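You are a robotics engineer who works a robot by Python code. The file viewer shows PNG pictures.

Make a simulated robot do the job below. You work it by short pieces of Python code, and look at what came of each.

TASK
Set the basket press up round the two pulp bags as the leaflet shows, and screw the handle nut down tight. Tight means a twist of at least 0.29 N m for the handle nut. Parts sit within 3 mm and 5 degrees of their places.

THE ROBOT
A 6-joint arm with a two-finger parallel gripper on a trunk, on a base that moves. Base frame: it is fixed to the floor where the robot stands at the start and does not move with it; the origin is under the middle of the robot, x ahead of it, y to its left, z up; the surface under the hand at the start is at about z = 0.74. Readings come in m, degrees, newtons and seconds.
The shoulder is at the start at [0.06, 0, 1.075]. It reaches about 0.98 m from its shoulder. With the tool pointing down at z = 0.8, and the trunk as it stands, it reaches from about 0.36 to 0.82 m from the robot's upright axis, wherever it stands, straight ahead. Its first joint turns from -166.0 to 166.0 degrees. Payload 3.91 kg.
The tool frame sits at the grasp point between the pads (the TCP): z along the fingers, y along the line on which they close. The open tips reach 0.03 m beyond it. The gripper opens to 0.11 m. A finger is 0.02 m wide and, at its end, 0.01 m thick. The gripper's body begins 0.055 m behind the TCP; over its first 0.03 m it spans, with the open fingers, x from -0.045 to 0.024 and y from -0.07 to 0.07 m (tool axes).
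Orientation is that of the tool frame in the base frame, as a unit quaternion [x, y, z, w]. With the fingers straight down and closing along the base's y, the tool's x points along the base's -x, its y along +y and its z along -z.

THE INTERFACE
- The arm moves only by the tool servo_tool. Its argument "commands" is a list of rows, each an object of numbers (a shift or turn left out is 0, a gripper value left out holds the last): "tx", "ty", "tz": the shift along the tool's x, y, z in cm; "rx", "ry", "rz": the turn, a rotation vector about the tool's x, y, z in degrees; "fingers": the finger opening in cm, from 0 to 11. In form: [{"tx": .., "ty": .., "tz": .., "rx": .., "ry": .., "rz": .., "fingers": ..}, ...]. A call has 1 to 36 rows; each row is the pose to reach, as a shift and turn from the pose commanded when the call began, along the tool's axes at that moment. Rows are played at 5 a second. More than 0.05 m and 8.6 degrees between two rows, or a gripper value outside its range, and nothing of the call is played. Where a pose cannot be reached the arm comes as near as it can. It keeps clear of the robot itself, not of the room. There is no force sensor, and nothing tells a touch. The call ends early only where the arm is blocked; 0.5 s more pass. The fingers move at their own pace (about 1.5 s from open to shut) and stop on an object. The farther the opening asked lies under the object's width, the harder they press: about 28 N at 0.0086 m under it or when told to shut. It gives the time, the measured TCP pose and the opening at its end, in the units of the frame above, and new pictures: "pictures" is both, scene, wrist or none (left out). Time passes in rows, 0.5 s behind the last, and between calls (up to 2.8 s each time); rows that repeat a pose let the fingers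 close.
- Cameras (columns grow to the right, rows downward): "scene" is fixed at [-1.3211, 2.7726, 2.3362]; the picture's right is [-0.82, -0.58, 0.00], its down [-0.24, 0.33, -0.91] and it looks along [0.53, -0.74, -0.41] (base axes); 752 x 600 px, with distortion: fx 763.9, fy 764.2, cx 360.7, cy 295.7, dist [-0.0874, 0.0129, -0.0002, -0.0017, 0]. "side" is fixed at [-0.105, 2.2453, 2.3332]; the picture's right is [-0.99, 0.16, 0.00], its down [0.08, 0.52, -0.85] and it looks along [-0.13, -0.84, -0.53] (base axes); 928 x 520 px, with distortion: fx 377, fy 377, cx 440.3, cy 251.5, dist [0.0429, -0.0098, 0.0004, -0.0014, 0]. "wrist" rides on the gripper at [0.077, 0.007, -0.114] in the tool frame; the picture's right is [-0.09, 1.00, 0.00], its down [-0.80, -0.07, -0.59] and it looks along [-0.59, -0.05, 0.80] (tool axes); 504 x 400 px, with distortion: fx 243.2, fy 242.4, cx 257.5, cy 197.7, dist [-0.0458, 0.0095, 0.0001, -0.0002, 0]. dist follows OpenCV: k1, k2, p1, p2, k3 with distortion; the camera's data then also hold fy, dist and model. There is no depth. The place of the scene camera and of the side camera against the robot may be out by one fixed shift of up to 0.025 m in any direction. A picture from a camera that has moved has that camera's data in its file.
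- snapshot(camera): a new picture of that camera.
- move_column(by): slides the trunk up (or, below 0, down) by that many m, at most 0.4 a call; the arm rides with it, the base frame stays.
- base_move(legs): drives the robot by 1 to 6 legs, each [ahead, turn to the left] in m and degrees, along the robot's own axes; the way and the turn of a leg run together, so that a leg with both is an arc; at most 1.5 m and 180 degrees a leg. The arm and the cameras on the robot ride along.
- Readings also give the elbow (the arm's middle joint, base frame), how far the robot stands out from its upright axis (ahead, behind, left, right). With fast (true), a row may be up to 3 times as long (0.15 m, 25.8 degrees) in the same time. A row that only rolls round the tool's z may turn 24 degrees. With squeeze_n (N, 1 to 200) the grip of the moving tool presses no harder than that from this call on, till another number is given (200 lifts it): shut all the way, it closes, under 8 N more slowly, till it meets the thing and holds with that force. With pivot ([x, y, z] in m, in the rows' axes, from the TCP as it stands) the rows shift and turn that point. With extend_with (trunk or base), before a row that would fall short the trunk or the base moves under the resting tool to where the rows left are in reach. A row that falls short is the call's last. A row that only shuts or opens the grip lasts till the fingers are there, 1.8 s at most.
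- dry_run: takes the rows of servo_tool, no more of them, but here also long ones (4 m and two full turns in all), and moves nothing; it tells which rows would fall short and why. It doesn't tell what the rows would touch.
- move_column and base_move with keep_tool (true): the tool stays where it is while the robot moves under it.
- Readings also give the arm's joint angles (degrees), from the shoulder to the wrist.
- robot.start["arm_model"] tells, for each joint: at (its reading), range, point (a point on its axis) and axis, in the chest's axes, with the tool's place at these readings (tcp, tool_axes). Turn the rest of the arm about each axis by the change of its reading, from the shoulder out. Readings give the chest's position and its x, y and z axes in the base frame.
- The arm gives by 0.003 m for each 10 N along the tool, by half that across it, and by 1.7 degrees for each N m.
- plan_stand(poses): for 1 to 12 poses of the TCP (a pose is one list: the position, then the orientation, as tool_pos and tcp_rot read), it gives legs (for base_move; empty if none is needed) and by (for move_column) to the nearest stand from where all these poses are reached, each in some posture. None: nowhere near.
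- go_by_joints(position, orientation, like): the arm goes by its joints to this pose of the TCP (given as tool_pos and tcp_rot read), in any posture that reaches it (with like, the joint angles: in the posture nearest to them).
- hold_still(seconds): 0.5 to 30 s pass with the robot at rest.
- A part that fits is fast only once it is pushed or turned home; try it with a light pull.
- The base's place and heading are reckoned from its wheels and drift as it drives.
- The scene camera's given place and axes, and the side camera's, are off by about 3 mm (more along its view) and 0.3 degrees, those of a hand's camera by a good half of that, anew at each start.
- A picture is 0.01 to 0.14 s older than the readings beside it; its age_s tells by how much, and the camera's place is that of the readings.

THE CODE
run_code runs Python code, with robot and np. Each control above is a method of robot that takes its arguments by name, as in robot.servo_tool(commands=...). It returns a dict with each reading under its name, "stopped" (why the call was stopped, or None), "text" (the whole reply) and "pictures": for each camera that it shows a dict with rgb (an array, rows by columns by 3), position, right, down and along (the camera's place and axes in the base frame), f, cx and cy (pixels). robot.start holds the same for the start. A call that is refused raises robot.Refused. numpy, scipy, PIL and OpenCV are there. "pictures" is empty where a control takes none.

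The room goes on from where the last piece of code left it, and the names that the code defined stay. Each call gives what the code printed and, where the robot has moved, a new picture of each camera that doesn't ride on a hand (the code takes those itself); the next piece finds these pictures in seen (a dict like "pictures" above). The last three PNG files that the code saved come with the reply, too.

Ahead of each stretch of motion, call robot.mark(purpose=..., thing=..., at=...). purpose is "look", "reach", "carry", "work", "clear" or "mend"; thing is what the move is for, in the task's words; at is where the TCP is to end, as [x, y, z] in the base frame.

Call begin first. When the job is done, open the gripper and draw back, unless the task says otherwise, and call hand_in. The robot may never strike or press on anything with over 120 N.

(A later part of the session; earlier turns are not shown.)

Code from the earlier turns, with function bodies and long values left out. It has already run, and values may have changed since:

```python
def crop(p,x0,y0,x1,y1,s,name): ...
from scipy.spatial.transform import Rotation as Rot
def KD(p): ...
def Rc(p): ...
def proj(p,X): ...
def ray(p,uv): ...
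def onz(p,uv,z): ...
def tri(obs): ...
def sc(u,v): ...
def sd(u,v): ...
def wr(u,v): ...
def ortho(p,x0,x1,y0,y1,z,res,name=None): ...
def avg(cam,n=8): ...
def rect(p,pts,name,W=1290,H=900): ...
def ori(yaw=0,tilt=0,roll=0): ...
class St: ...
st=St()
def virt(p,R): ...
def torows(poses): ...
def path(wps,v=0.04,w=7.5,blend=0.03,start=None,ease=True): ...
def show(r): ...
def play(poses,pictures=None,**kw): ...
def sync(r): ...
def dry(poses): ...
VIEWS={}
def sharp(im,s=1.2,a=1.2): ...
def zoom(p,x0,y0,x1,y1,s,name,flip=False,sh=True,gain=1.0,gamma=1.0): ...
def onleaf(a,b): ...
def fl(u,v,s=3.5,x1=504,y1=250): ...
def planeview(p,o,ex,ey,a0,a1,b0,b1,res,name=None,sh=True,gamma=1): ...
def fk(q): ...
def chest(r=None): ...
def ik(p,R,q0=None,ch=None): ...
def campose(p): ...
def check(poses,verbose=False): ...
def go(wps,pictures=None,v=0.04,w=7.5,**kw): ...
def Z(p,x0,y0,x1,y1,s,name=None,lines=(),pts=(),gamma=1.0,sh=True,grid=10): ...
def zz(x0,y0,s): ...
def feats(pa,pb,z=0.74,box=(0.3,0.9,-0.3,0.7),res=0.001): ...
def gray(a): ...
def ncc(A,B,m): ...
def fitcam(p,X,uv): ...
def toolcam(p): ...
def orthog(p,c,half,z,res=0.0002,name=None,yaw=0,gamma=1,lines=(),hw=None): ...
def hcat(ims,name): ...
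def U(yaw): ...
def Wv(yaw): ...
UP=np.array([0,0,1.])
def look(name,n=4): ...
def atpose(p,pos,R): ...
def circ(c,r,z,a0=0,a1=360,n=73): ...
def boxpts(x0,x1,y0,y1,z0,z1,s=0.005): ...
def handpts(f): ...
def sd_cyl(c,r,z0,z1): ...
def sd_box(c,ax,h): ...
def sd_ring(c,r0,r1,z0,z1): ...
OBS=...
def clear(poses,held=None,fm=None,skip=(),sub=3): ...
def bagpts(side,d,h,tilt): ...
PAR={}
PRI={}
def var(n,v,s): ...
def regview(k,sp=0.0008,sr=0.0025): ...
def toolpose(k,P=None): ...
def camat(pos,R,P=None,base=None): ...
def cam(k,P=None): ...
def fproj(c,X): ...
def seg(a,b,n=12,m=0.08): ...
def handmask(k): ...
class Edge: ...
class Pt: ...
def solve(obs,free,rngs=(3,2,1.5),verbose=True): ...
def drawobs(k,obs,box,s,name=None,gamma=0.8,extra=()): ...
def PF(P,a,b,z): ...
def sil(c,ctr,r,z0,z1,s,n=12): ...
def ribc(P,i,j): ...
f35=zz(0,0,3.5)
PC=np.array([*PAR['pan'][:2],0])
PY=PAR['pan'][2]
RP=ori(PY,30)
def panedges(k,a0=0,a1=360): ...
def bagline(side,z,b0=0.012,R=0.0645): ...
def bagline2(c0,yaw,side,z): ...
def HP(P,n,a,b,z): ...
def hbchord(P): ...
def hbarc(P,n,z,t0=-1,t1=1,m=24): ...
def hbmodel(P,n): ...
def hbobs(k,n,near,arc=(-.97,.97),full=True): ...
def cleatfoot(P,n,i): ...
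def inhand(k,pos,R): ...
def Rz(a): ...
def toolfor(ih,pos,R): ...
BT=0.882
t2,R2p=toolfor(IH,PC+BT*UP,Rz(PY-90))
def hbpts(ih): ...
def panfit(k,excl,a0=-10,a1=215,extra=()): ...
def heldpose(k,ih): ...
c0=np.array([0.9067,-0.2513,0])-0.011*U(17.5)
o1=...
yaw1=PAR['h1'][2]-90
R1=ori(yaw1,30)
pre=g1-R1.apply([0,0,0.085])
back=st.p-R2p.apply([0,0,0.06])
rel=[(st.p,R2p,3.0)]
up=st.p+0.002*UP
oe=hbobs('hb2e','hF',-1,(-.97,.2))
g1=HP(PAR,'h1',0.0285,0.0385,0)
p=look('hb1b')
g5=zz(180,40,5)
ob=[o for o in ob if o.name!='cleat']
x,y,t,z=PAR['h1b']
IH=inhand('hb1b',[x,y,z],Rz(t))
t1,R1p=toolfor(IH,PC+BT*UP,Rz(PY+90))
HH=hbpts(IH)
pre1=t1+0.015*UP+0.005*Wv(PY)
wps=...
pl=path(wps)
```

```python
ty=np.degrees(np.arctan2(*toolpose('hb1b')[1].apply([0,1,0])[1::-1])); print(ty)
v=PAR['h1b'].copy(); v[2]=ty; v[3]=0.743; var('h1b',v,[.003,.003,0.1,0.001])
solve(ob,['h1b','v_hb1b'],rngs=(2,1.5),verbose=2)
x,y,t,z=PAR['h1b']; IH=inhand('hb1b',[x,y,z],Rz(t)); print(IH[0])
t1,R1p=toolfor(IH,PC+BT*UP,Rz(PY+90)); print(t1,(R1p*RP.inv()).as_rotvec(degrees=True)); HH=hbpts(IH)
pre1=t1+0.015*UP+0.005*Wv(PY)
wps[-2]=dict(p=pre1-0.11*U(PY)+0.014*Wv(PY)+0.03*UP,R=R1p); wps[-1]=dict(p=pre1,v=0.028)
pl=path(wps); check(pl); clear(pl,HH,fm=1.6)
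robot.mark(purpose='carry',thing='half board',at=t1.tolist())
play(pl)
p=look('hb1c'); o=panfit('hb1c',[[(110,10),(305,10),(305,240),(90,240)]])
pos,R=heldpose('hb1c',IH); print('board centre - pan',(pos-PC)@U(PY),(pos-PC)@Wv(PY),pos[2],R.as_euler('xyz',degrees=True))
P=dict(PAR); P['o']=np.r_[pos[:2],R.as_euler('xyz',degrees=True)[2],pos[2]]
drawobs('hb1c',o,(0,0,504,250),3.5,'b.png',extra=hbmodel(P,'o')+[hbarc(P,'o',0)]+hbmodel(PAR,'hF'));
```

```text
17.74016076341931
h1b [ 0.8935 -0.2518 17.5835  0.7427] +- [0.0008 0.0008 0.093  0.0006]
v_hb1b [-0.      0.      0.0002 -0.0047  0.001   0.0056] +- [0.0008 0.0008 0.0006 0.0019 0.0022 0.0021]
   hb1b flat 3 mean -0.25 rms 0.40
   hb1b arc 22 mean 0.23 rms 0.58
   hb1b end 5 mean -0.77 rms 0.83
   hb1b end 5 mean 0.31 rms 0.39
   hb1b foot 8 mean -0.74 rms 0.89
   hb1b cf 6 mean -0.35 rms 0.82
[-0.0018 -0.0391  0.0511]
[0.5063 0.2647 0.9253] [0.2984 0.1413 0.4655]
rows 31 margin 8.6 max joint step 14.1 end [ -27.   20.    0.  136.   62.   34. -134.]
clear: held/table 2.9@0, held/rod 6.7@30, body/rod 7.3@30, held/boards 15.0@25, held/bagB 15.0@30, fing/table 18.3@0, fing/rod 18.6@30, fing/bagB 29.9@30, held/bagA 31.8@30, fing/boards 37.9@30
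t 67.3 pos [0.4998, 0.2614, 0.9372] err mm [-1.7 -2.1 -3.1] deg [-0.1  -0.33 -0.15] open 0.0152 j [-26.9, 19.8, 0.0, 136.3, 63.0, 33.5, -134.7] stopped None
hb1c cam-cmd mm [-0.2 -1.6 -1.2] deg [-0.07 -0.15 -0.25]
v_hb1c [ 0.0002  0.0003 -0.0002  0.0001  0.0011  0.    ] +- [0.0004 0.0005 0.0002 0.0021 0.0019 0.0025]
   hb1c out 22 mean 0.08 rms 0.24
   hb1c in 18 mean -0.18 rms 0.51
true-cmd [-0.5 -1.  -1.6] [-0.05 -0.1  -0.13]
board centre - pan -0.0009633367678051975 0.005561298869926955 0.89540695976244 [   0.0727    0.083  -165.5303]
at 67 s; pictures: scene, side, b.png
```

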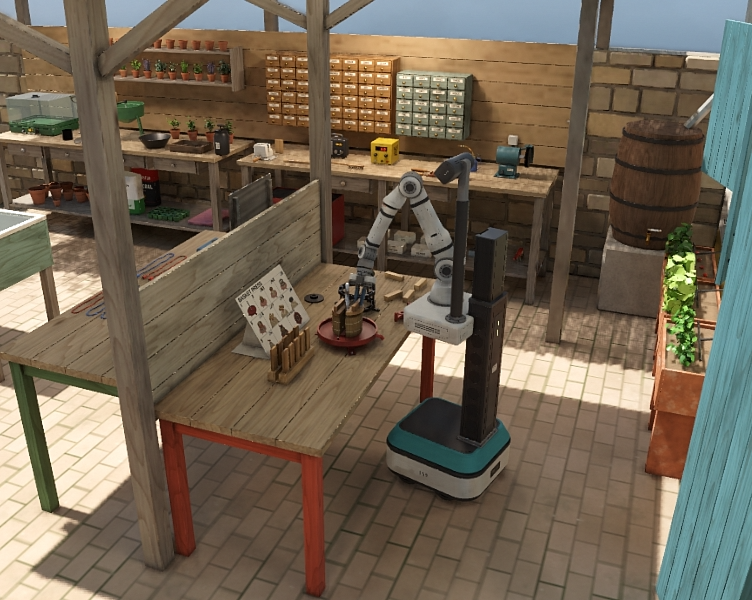

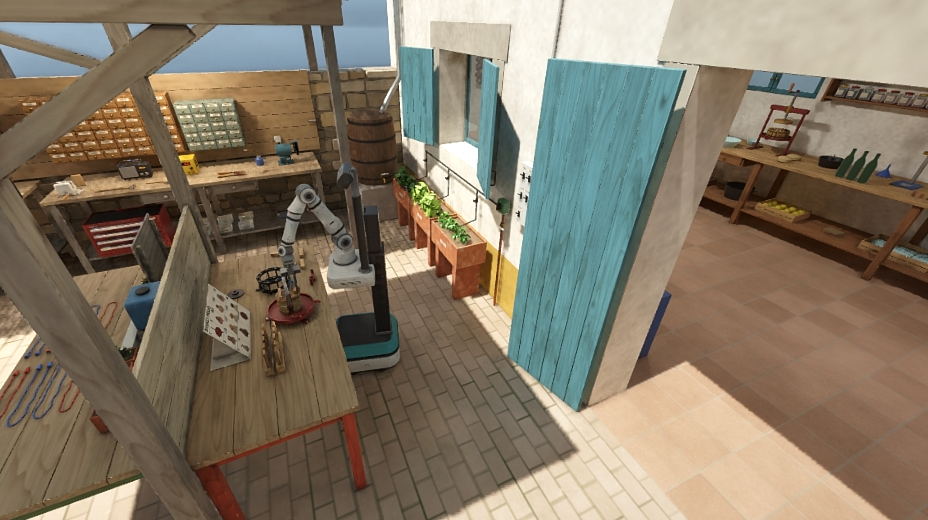

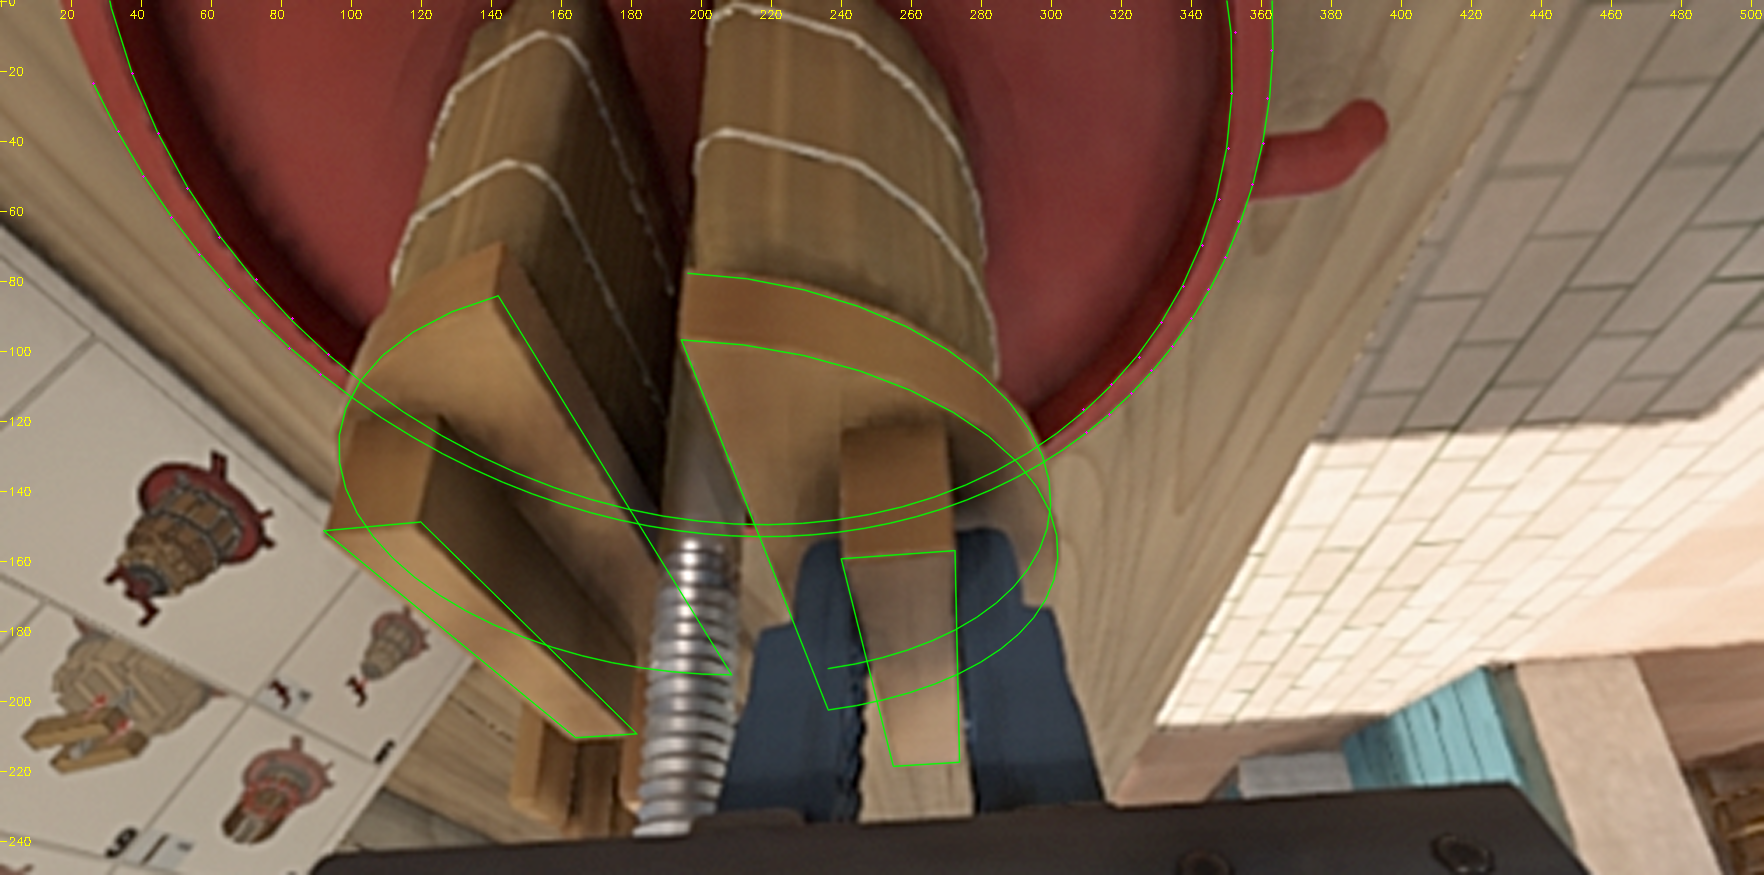

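```python
t1=st.p-0.006*Wv(PY)+0.0009*U(PY)-0.0145*UP
pl=[(t1+0.008*UP+0.001*Wv(PY),R1p,0),(t1+0.003*UP,R1p,0),(t1,R1p,0),(t1,R1p,0)]
r=play(pl)
assert abs(r['tool_pos'][2]-t1[2])<0.004
up=st.p+0.0012*UP; back=up-R1p.apply([0,0,0.075])
robot.mark(purpose='clear',thing='half board',at=back.tolist())
play([(up,R1p,0),(up,R1p,3.0)]+path([dict(p=up-R1p.apply([0,0,0.035]),f=3.2,v=0.025),dict(p=back,f=5.5,v=0.035)],start=(up,R1p,3.0),ease=False))
p=look('hb1e'); o=panfit('hb1e',[[(150,10),(295,10),(305,240),(140,240)]])
var('hN',[PC[0],PC[1],PY+90,0.882],[.002,.002,2,0.001])
VIEWS['hb1e']['excl']=[]; VIEWS['hb1e'].pop('mask')
oe=hbobs('hb1e','hN',1,(-.2,.97))+hbobs('hb1e','hF',-1,(-.97,-.1))[:4]; solve(oe,['hN','hF'],rngs=(2,1.5),verbose=2)
for n in('hN','hF'): print(n,(PAR[n][:2]-PC[:2])@U(PY)[:2],(PAR[n][:2]-PC[:2])@Wv(PY)[:2],PAR[n][2:])
drawobs('hb1e',oe,(110,0,380,240),4.5,'b.png');
```

```text
t 68.3 pos [0.5053, 0.2633, 0.925] err mm [-1.7 -2.6 -0.8] deg [ 0.05 -0.13 -0.18] open 0.0152 j [-26.8, 22.5, 0.0, 135.4, 65.4, 32.8, -137.6] stopped None
t 70.1 pos [0.5153, 0.2287, 0.9899] err mm [-1.6 -0.6 -1.8] deg [-0.02 -0.19  0.31] open 0.0554 j [-21.0, 12.5, 0.0, 134.5, 49.8, 41.1, -125.0] stopped None
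hb1e cam-cmd mm [-1.  -1.4 -1.3] deg [-0.12 -0.25  0.22]
v_hb1e [ 0.0002  0.0005  0.0005  0.0014 -0.0008 -0.0001] +- [0.0005 0.0005 0.0003 0.002  0.0018 0.0025]
   hb1e out 25 mean 0.09 rms 0.19
   hb1e in 21 mean -0.11 rms 0.34
true-cmd [-0.7 -0.2 -0.6] [ 0.03 -0.19  0.17]
hN [  0.5378   0.3018 195.218    0.8813] +- [0.0001 0.0004 0.1525 0.0004]
hF [ 0.5378  0.3027 14.4912  0.8817] +- [0.0002 0.0006 0.2902 0.0006]
   hb1e flat 16 mean 0.06 rms 0.28
   hb1e arc 20 mean -0.05 rms 0.58
   hb1e cleat 13 mean 0.11 rms 0.37
   hb1e cleat 11 mean -0.01 rms 0.58
   hb1e end 5 mean -0.09 rms 0.26
   hb1e end 4 mean 0.38 rms 0.53
   hb1e flat 10 mean 0.02 rms 0.32
   hb1e arc 20 mean 0.11 rms 0.55
   hb1e cleat 9 mean 0.09 rms 0.43
   hb1e cleat 7 mean -0.14 rms 0.15
hN 0.00025263213143105666 -0.0009500030046421846 [195.218    0.8813]
hF 0.0010684041953802135 -0.0011768770089294726 [14.4912  0.8817]
at 70 s; pictures: scene, side, b.png
```

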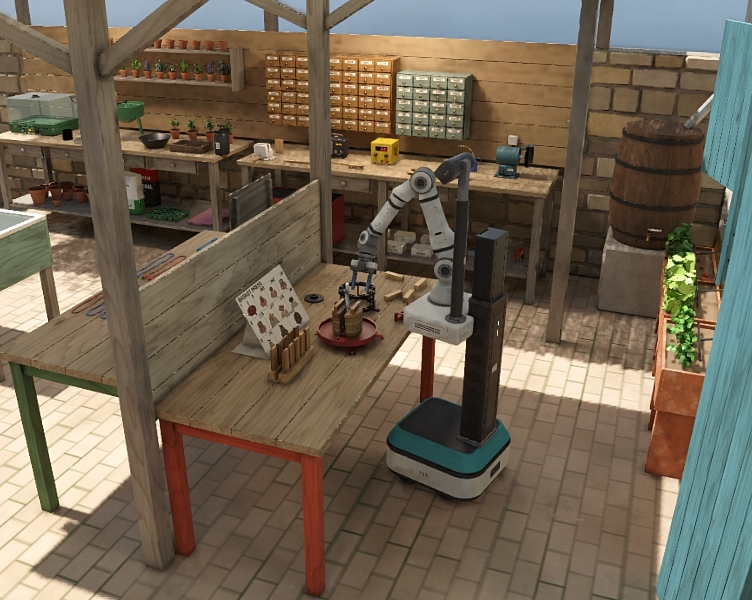

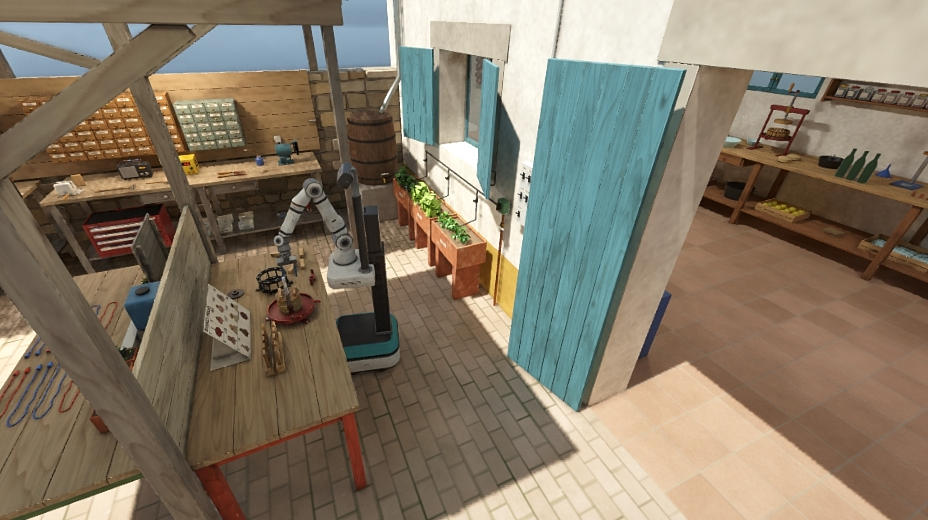

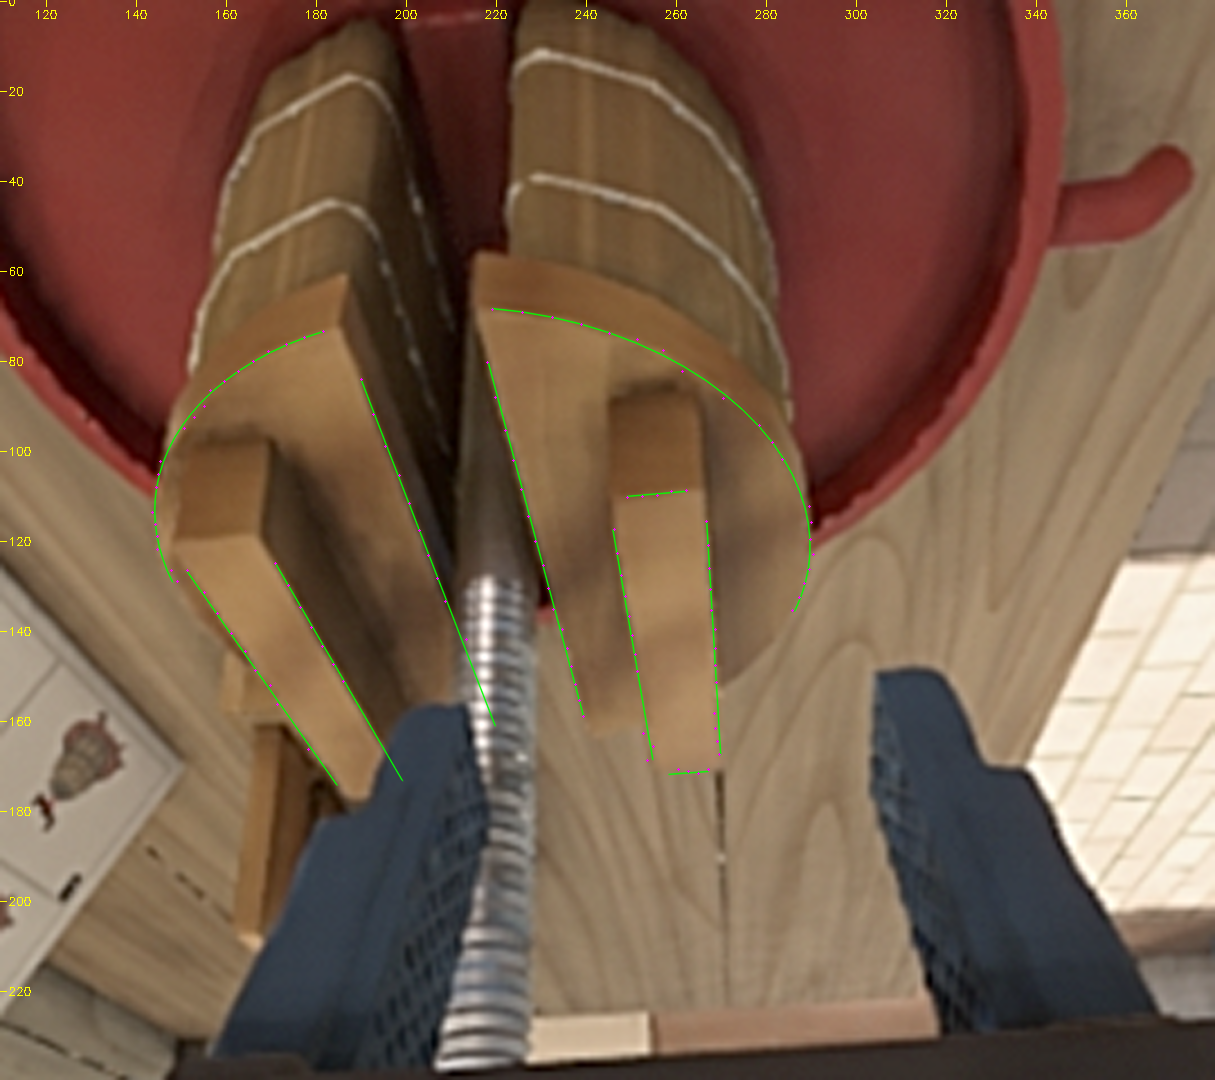

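```python
OBS['boards']=sd_cyl(PC,0.069,0.785,0.895)
for s_,n in((1,'cleatN'),(-1,'cleatF')): OBS[n]=sd_box(PF(PAR,0,s_*0.0385,0.907),[U(PY),Wv(PY),UP],[0.048,0.0082,0.0125])
a8=zz(20,85,8); b9=zz(200,135,9)
print('ear',tri([(cam('pan1'),a8(518,132)),(cam('w0'),b9(346,120))]))
for n,u1,u2 in (('V0',(283,352),(335,358)),('V1',(595,388),(628,357)),('V2',(858,588),(830,487)),('V-1',(85,445),(150,500)),('V-2',(80,650),(100,700)),('V-3',(215,865),(200,858))):
    print(n,tri([(cam('pan1'),a8(*u1)),(cam('w0'),b9(*u2))]))
print('lowV1',tri([(cam('pan1'),a8(752,278)),(cam('w0'),b9(612,197))]))
Z(cam('hb2a'),185,175,325,240,12,'a.png',gamma=.55)
Z(cam('pan0'),20,85,170,225,7,'b.png',gamma=.55);
```

```text
ear (array([ 0.5969, -0.026 ,  0.7541]), [array([ 0. , -0.1]), array([-0. ,  0.1])])
V0 (array([ 0.6123, -0.0244,  0.8438]), [array([ 0.2, -1.3]), array([-0. ,  1.1])])
V1 (array([0.6114, 0.0374, 0.8478]), [array([-0.1,  0.6]), array([ 0. , -0.5])])
V2 (array([0.6523, 0.0799, 0.8414]), [array([-0.1,  0.6]), array([ 0. , -0.5])])
V-1 (array([ 0.6391, -0.0684,  0.8489]), [array([ 0., -0.]), array([-0.,  0.])])
V-2 (array([ 0.6936, -0.0908,  0.8472]), [array([-0.3,  0.9]), array([ 0. , -0.8])])
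V-3 (array([ 0.7445, -0.0757,  0.8513]), [array([ 0., -0.]), array([-0.,  0.])])
lowV1 (array([0.6114, 0.0362, 0.7794]), [array([ 0.1, -0.7]), array([-0. ,  0.6])])
at 70 s; pictures: a.png, b.png
```

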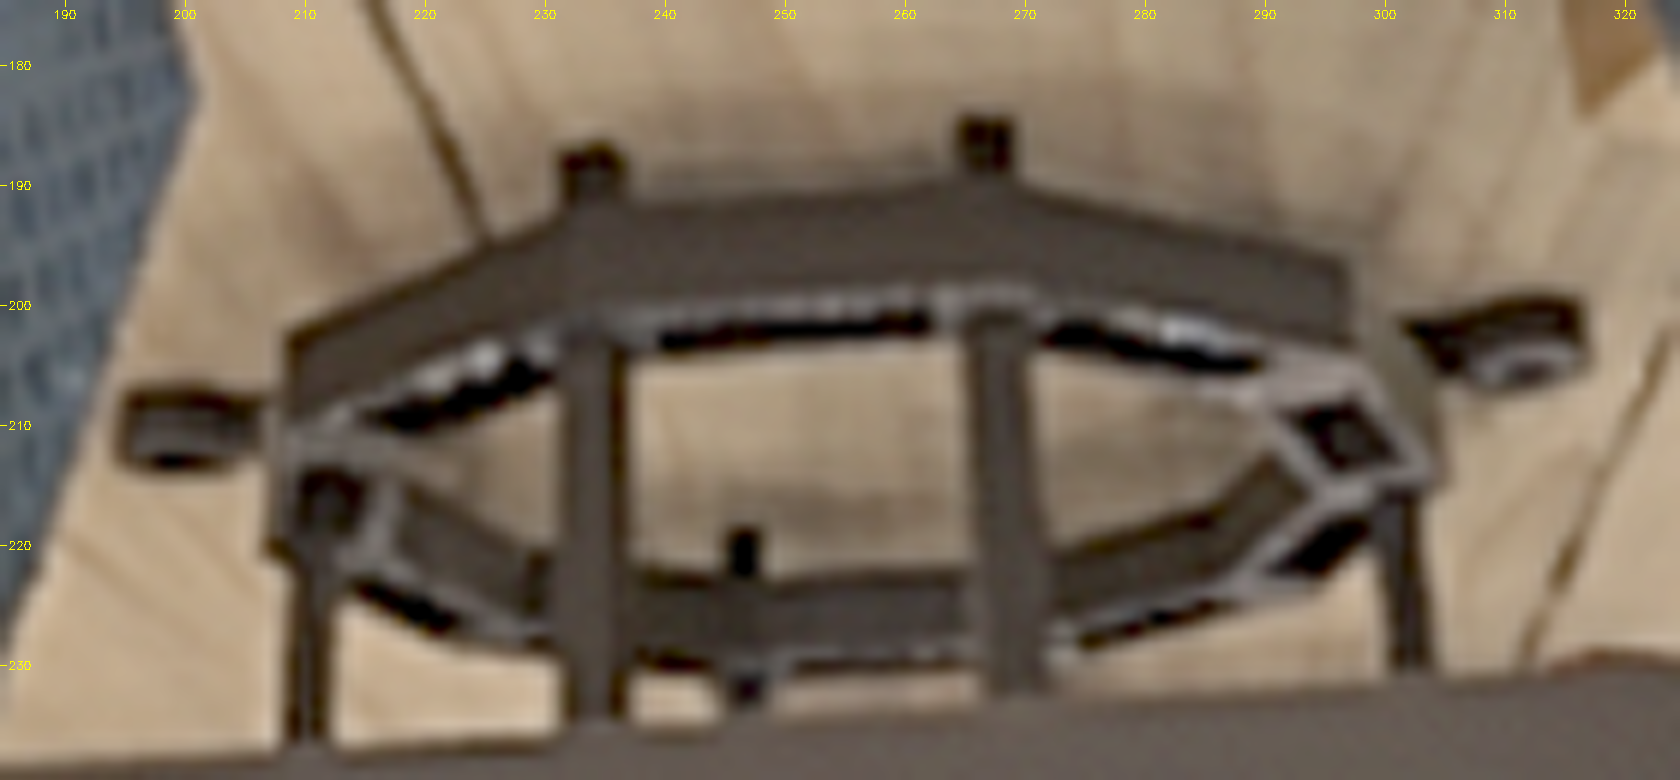

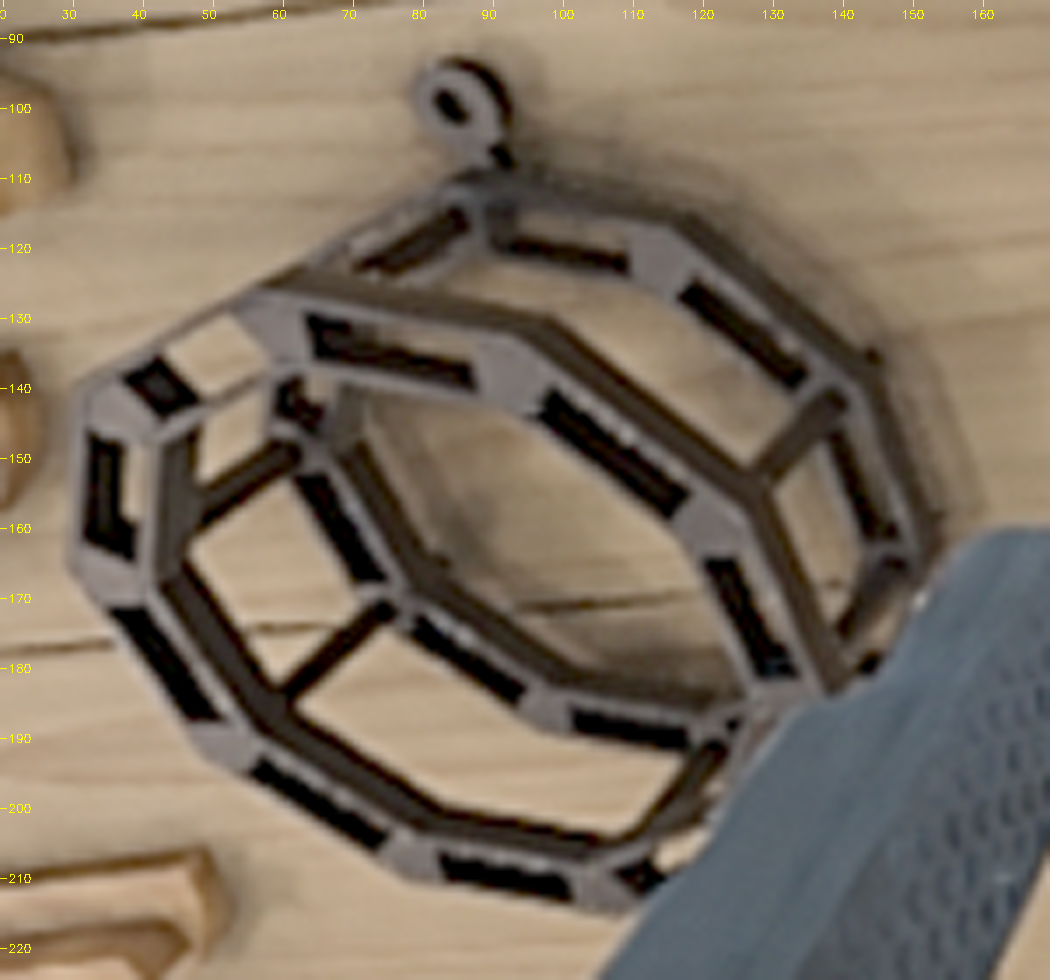

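```python
var('cg',[0.089,0.0855,0.0755,0.072,0.0185,0.103,0.034,0.016],[.002,.002,.002,.002,.002,.004,.004,.003]) # ao, so, si, ai, slot half width, top, lower hoop top, hoop height
var('ear',[0.108,0.011],[0.0005,0.002])
var('c0',[0.70,0.003,196,0.743,0,0],[.01,.01,4,0.0005,1e-4,1e-4])
def CT(P,n):
    x,y,t,z,rx,ry=P[n]; return np.array([x,y,z]),Rot.from_rotvec([np.radians(rx),np.radians(ry),0]).as_matrix()@Rz(t).as_matrix()
_cs={k:(np.cos(np.radians(18+36*k)),np.sin(np.radians(18+36*k))) for k in range(-10,20)}
_ctc={}
def CP(P,n,k,rad,tan,z):
    key=tuple(P[n])
    if key not in _ctc:
        if len(_ctc)>500: _ctc.clear()
        _ctc[key]=CT(P,n)
    o,M=_ctc[key]; c_,s_=_cs[k]; return o+M@np.array([rad*c_-tan*s_,rad*s_+tan*c_,z])
T18=np.tan(np.radians(18))
def cface(P,n,k,a,z,hw=None,m=6,mg=0.12):
    hw=hw if hw is not None else a*T18; return seg(CP(P,n,k,a,-hw,z),CP(P,n,k,a,hw,z),m,mg)
def slot(P,n,k,z):
    g=P['cg']; return np.array([CP(P,n,k,r,t*g[4],z) for r,t in((g[1],1),(g[1],-1),(g[2],-1),(g[2],1),(g[1],1))])
def cagemodel(P,n,low=True):
    g=P['cg']; L=[]
    for z in((g[5],g[6]) if low else (g[5],)):
        for a in(g[0],g[3]): L.append(np.array([CP(P,n,k,a,-a*T18,z) for k in range(11)]))
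        L+=[slot(P,n,k,z) for k in range(10)]
    return L
def earpt(P,n,s): 
    o,M=CT(P,n); return o+M@np.array([s*P['ear'][0],0,P['ear'][1]])
def cageobs(k,n,faces=range(10),z=5,sig=0.5,usemask=True,which='oisSe'):
    o=[]
    for f in faces:
        if 'o' in which: o.append(Edge(k,lambda P,c,f=f:cface(P,n,f,P['cg'][0],P['cg'][z]),name='o%d'%f,sig=sig,usemask=usemask,thr=4))
        if 'i' in which: o.append(Edge(k,lambda P,c,f=f:cface(P,n,f,P['cg'][3],P['cg'][z]),name='i%d'%f,sig=sig,usemask=usemask,thr=4))
        if 'S' in which: o.append(Edge(k,lambda P,c,f=f:cface(P,n,f,P['cg'][1],P['cg'][z],P['cg'][4],5),name='S%d'%f,sig=sig,usemask=usemask,thr=4))
        if 's' in which: o.append(Edge(k,lambda P,c,f=f:cface(P,n,f,P['cg'][2],P['cg'][z],P['cg'][4],5),name='s%d'%f,sig=sig,usemask=usemask,thr=4))
        if 'e' in which:
            for t in(1,-1): o.append(Edge(k,lambda P,c,f=f,t=t:seg(CP(P,n,f,P['cg'][1],t*P['cg'][4],P['cg'][z]),CP(P,n,f,P['cg'][2],t*P['cg'][4],P['cg'][z]),3,.3),name='e%d'%f,sig=sig,usemask=usemask,thr=4))
    return o
def vtx(P,n,k,z=5): return CP(P,n,k,P['cg'][0],-P['cg'][0]*T18,P['cg'][z])
oc=[Pt('pan1',lambda P,c:earpt(P,'c0',1),[a8(518,132)],.3),Pt('w0',lambda P,c:earpt(P,'c0',1),[b9(346,120)],.3),Pt('hb2a',lambda P,c:np.array([earpt(P,'c0',1),earpt(P,'c0',-1)]),[zz(185,175,12)(1523,365),zz(185,175,12)(182,447)],.7)]
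ocv=[Pt('pan1',lambda P,c:np.array([vtx(P,'c0',k) for k in(-1,-2,1,2,3,4)]),[a8(*q) for q in((595,388),(858,588),(85,445),(80,650),(215,865),(455,1008))],1.),
     Pt('w0',lambda P,c:np.array([vtx(P,'c0',k) for k in(0,-1,-2,-3,-4,1,2,3)]),[b9(*q) for q in((335,358),(628,357),(830,487),(893,672),(812,852),(150,500),(100,700),(200,858))],1.)]
solve(oc+ocv,['c0','cg','ear'],rngs=(0,))
oe=cageobs('pan1','c0')+cageobs('w0','c0')+cageobs('pan1','c0',(-1,-2,3,4),z=6,which='sSe')+cageobs('w0','c0',(-1,4),z=6,which='sSe')
solve(oc+oe,['c0','cg','ear'],rngs=(1.5,1.2,1))
hcat([drawobs('pan1',oc+oe,(20,85,170,225),6.5,gamma=.6),drawobs('w0',oc+oe,(200,135,310,245),8,gamma=.6)],'a.png')
Z(cam('hb2a'),185,175,325,240,12,'b.png',gamma=.55,lines=cagemodel(PAR,'c0')+[np.array([CP(PAR,'c0',k,PAR['cg'][0],-PAR['cg'][0]*T18,0.016) for k in range(11)])]);
```

```text
c0 [  0.7011   0.0006 194.3053   0.743   -0.      -0.    ] +- [0.0005 0.0005 0.3039 0.0005 0.0001 0.0001]
cg [0.0895 0.0855 0.0755 0.072  0.0185 0.1015 0.034  0.016 ] +- [0.0006 0.002  0.002  0.002  0.002  0.001  0.004  0.003 ]
ear [0.1077 0.0111] +- [0.0004 0.0008]
c0 [  0.7006   0.0013 194.4939   0.743    0.      -0.    ] +- [0.0002 0.0001 0.0732 0.0005 0.0001 0.0001]
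cg [0.0892 0.0857 0.0743 0.071  0.0175 0.1035 0.0318 0.016 ] +- [0.0002 0.0002 0.0001 0.0002 0.0001 0.0005 0.0006 0.003 ]
ear [0.1076 0.0114] +- [0.0003 0.0008]
at 70 s; pictures: a.png, b.png
```

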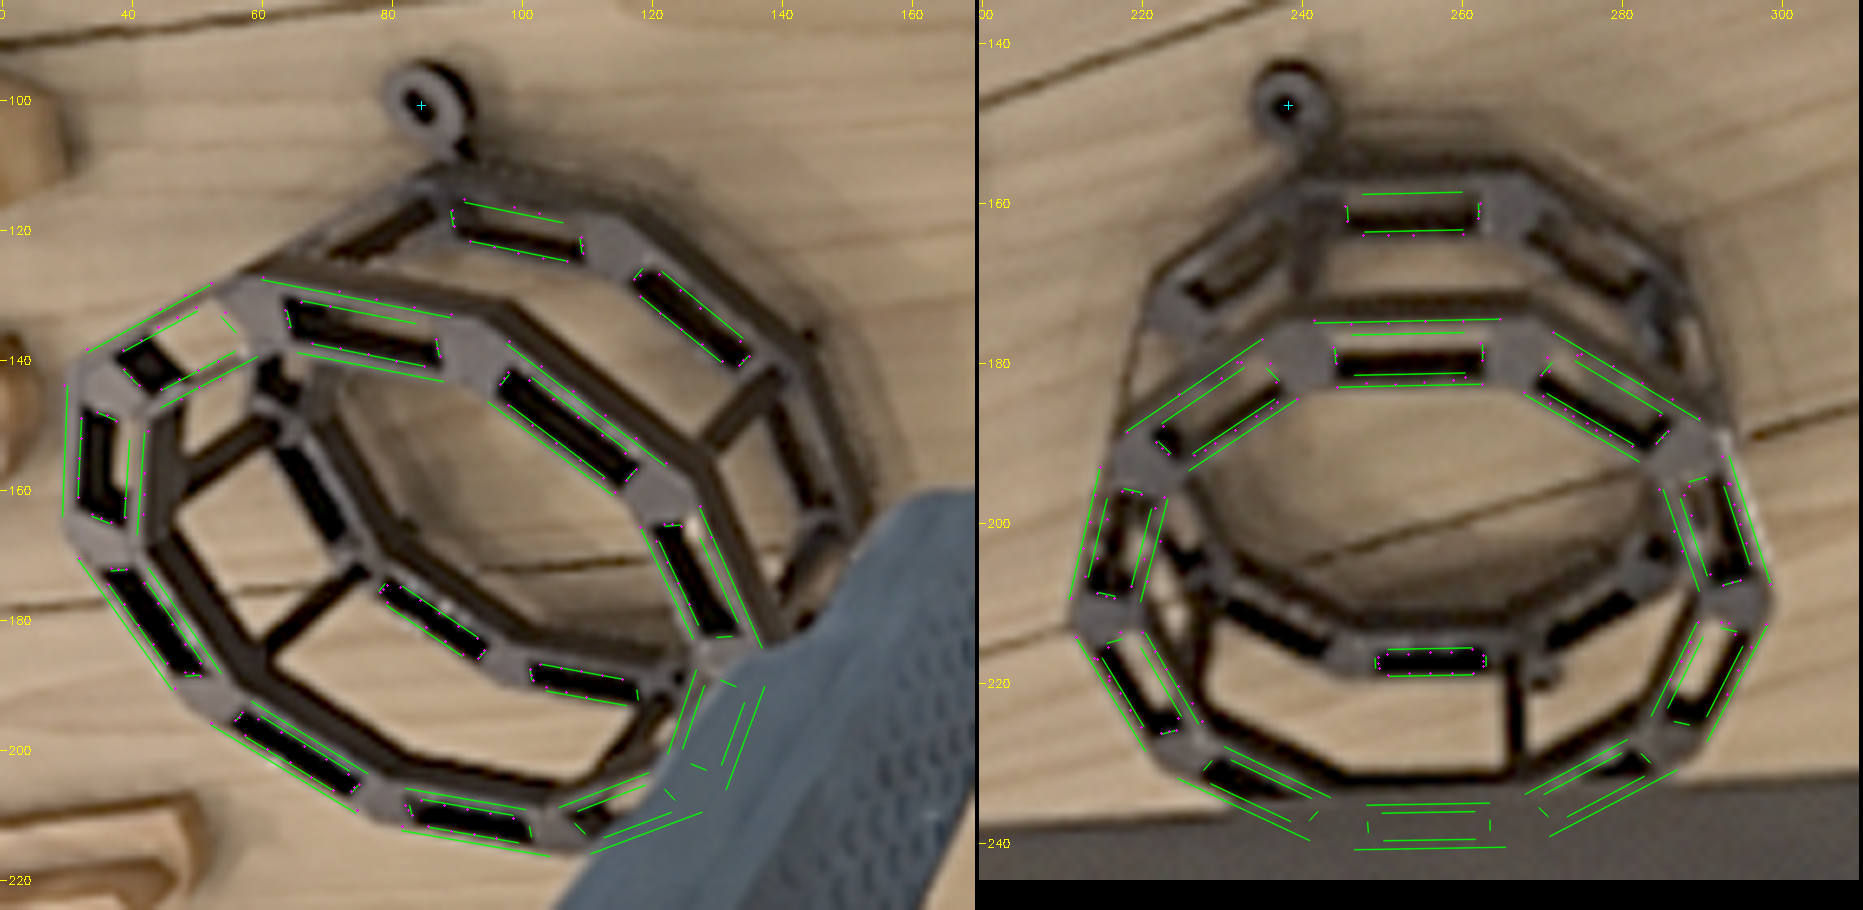

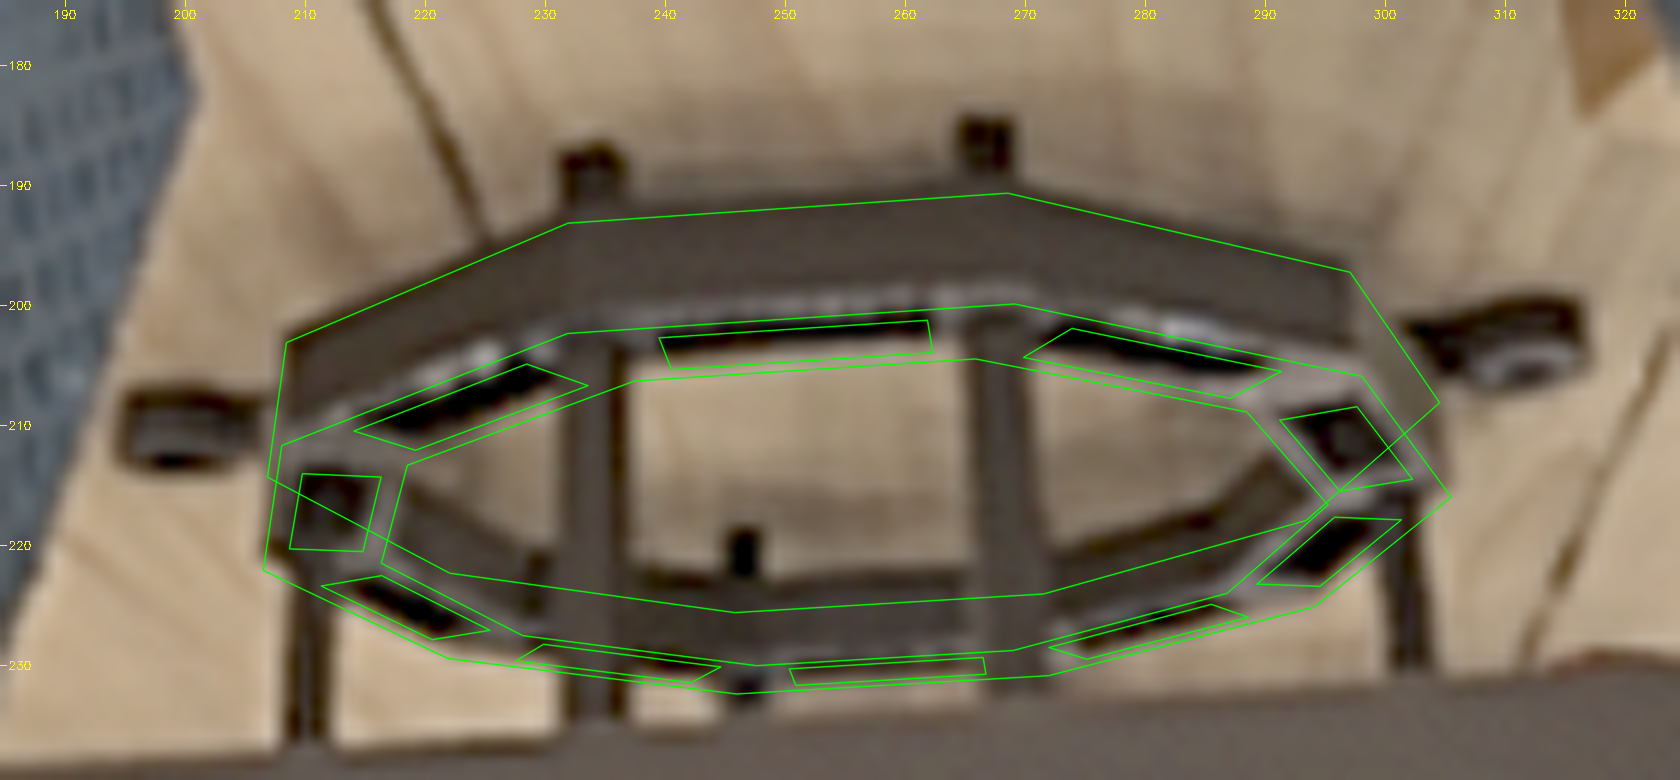

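```python
cc=np.array([*PAR['c0'][:2],0]); cy=PAR['c0'][2]-180
RC=ori(cy+90,0); gC=cc+0.0827*U(cy)+0.8495*UP; print(gC)
robot.mark(purpose='reach',thing='hoop cage',at=gC.tolist())
wps=[dict(p=(0.60,0.14,0.99),R=ori(104.5,19),f=6),dict(p=gC+0.095*UP-0.02*U(cy),R=RC),dict(p=gC+0.06*UP,v=0.03)]
pl=path(wps); clear(pl); go(wps)
p=look('cg1'); p['open']=st.last['opening']; regview('cg1')
Z(cam('cg1'),170,0,504,240,5,'a.png',gamma=.55,lines=cagemodel(PAR,'c0',False),pts=[earpt(PAR,'c0',1),earpt(PAR,'c0',-1)]);
```

```text
[0.7806 0.022  0.8495]
clear: fing/rod 39.0@0
rows 11 margin 14.3 max joint step 7.1 end [  -2.   40.    0.   96.    0.   44. -102.]
t 72.7 pos [0.7817, 0.022, 0.9091] err mm [ 1.1 -0.  -0.4] deg [ 0.27 -0.21  0.05] open 0.0593 j [-2.0, 40.4, 0.0, 95.7, 0.3, 43.8, -102.6] stopped None
cg1 cam-cmd mm [2.1 0.4 0.2] deg [ 0.07 -0.11 -0.1 ]
at 73 s; pictures: scene, side, a.png
```

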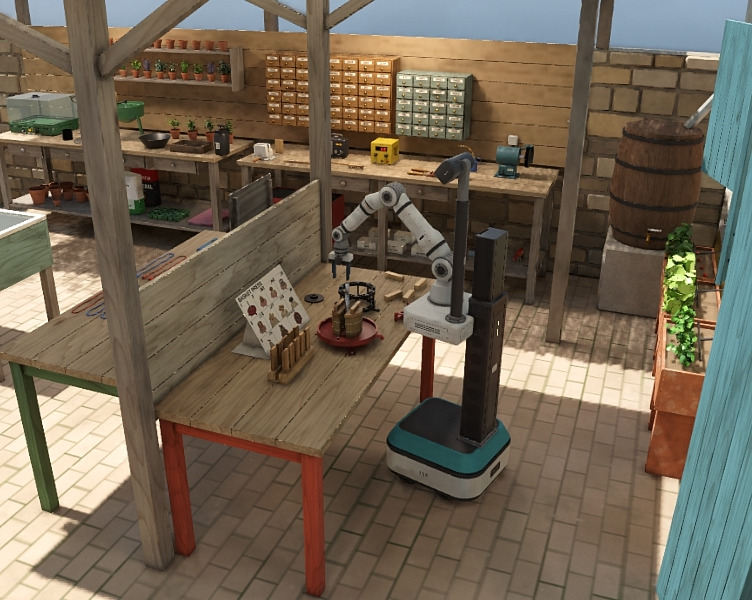

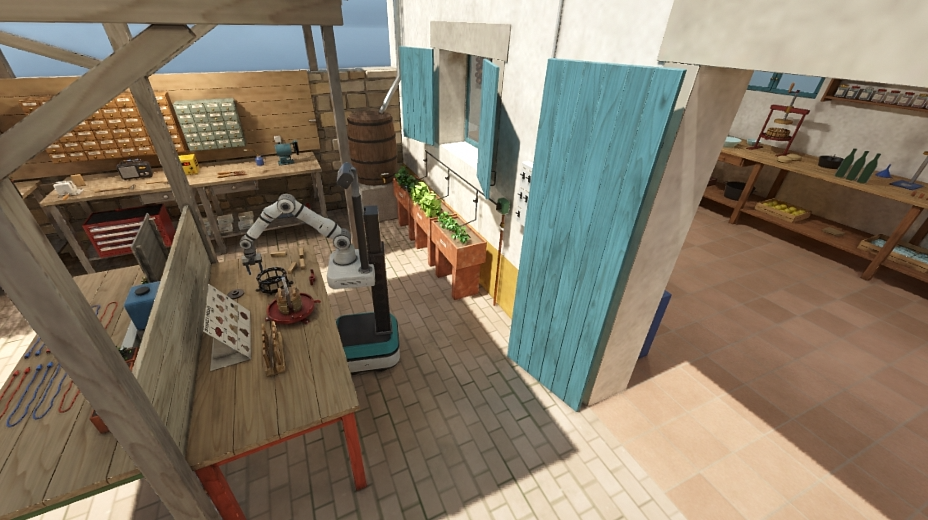

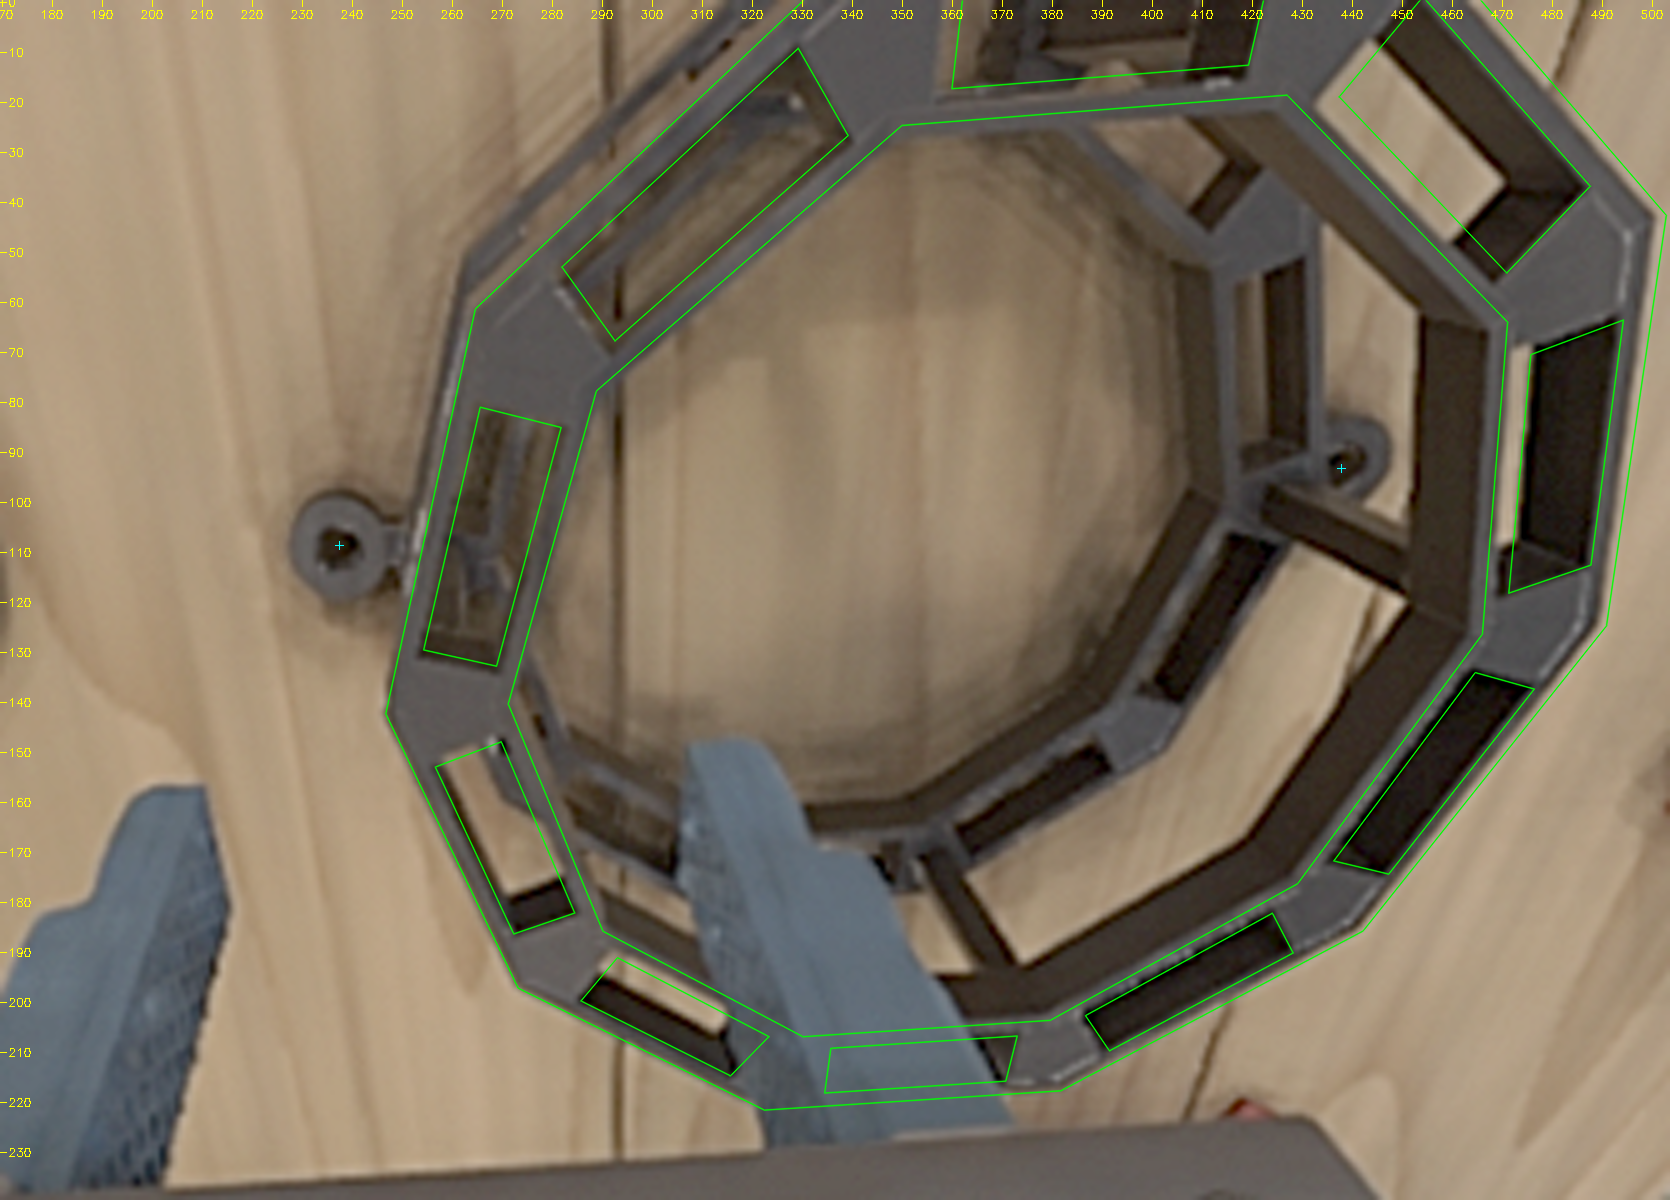

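```python
import time; t0=time.time()
g5=zz(170,0,5)
oc1=[Pt('cg1',lambda P,c:np.array([earpt(P,'c0',-1),earpt(P,'c0',1)]),[g5(338,546),g5(1343,459)],.5)]
oe1=cageobs('cg1','c0')+cageobs('cg1','c0',(-1,-2,0),z=6,which='sSe')
solve(oc+oc1+oe1+cageobs('pan1','c0',which='sSe'),['c0','cg','ear','v_cg1'],rngs=(3,2,1.2))
print(toolpose('cg1')[0]-st.p,time.time()-t0)
drawobs('cg1',oc1+oe1,(210,0,504,230),5,'a.png',gamma=.55)
c=cam('cg1'); hcat([orthog(c,earpt(PAR,'c0',-1),0.02,0.743+PAR['ear'][1],res=0.0001,yaw=104.5,gamma=.6),orthog(cam('bagB6'),PF(PAR,-.108,0,0),0.02,0.80,res=0.0001,yaw=104.5),orthog(cam('pan1'),PF(PAR,.108,0,0),0.02,0.807,res=0.0001,yaw=104.5)],'b.png')
```

```text
c0 [  0.7008   0.0009 194.4574   0.743    0.      -0.    ] +- [0.0003 0.0003 0.0865 0.0005 0.0001 0.0001]
cg [0.089  0.0861 0.0735 0.0731 0.0181 0.103  0.0303 0.016 ] +- [0.0002 0.0002 0.0002 0.0002 0.0001 0.0006 0.0007 0.003 ]
ear [0.1078 0.0113] +- [0.0003 0.0008]
v_cg1 [ 0.0001 -0.0007  0.0001 -0.0035 -0.0004 -0.0018] +- [0.0004 0.0004 0.0004 0.0011 0.0012 0.0015]
[ 0.0011 -0.0006  0.0001] 11.148332595825195
at 73 s; pictures: a.png, b.png
```

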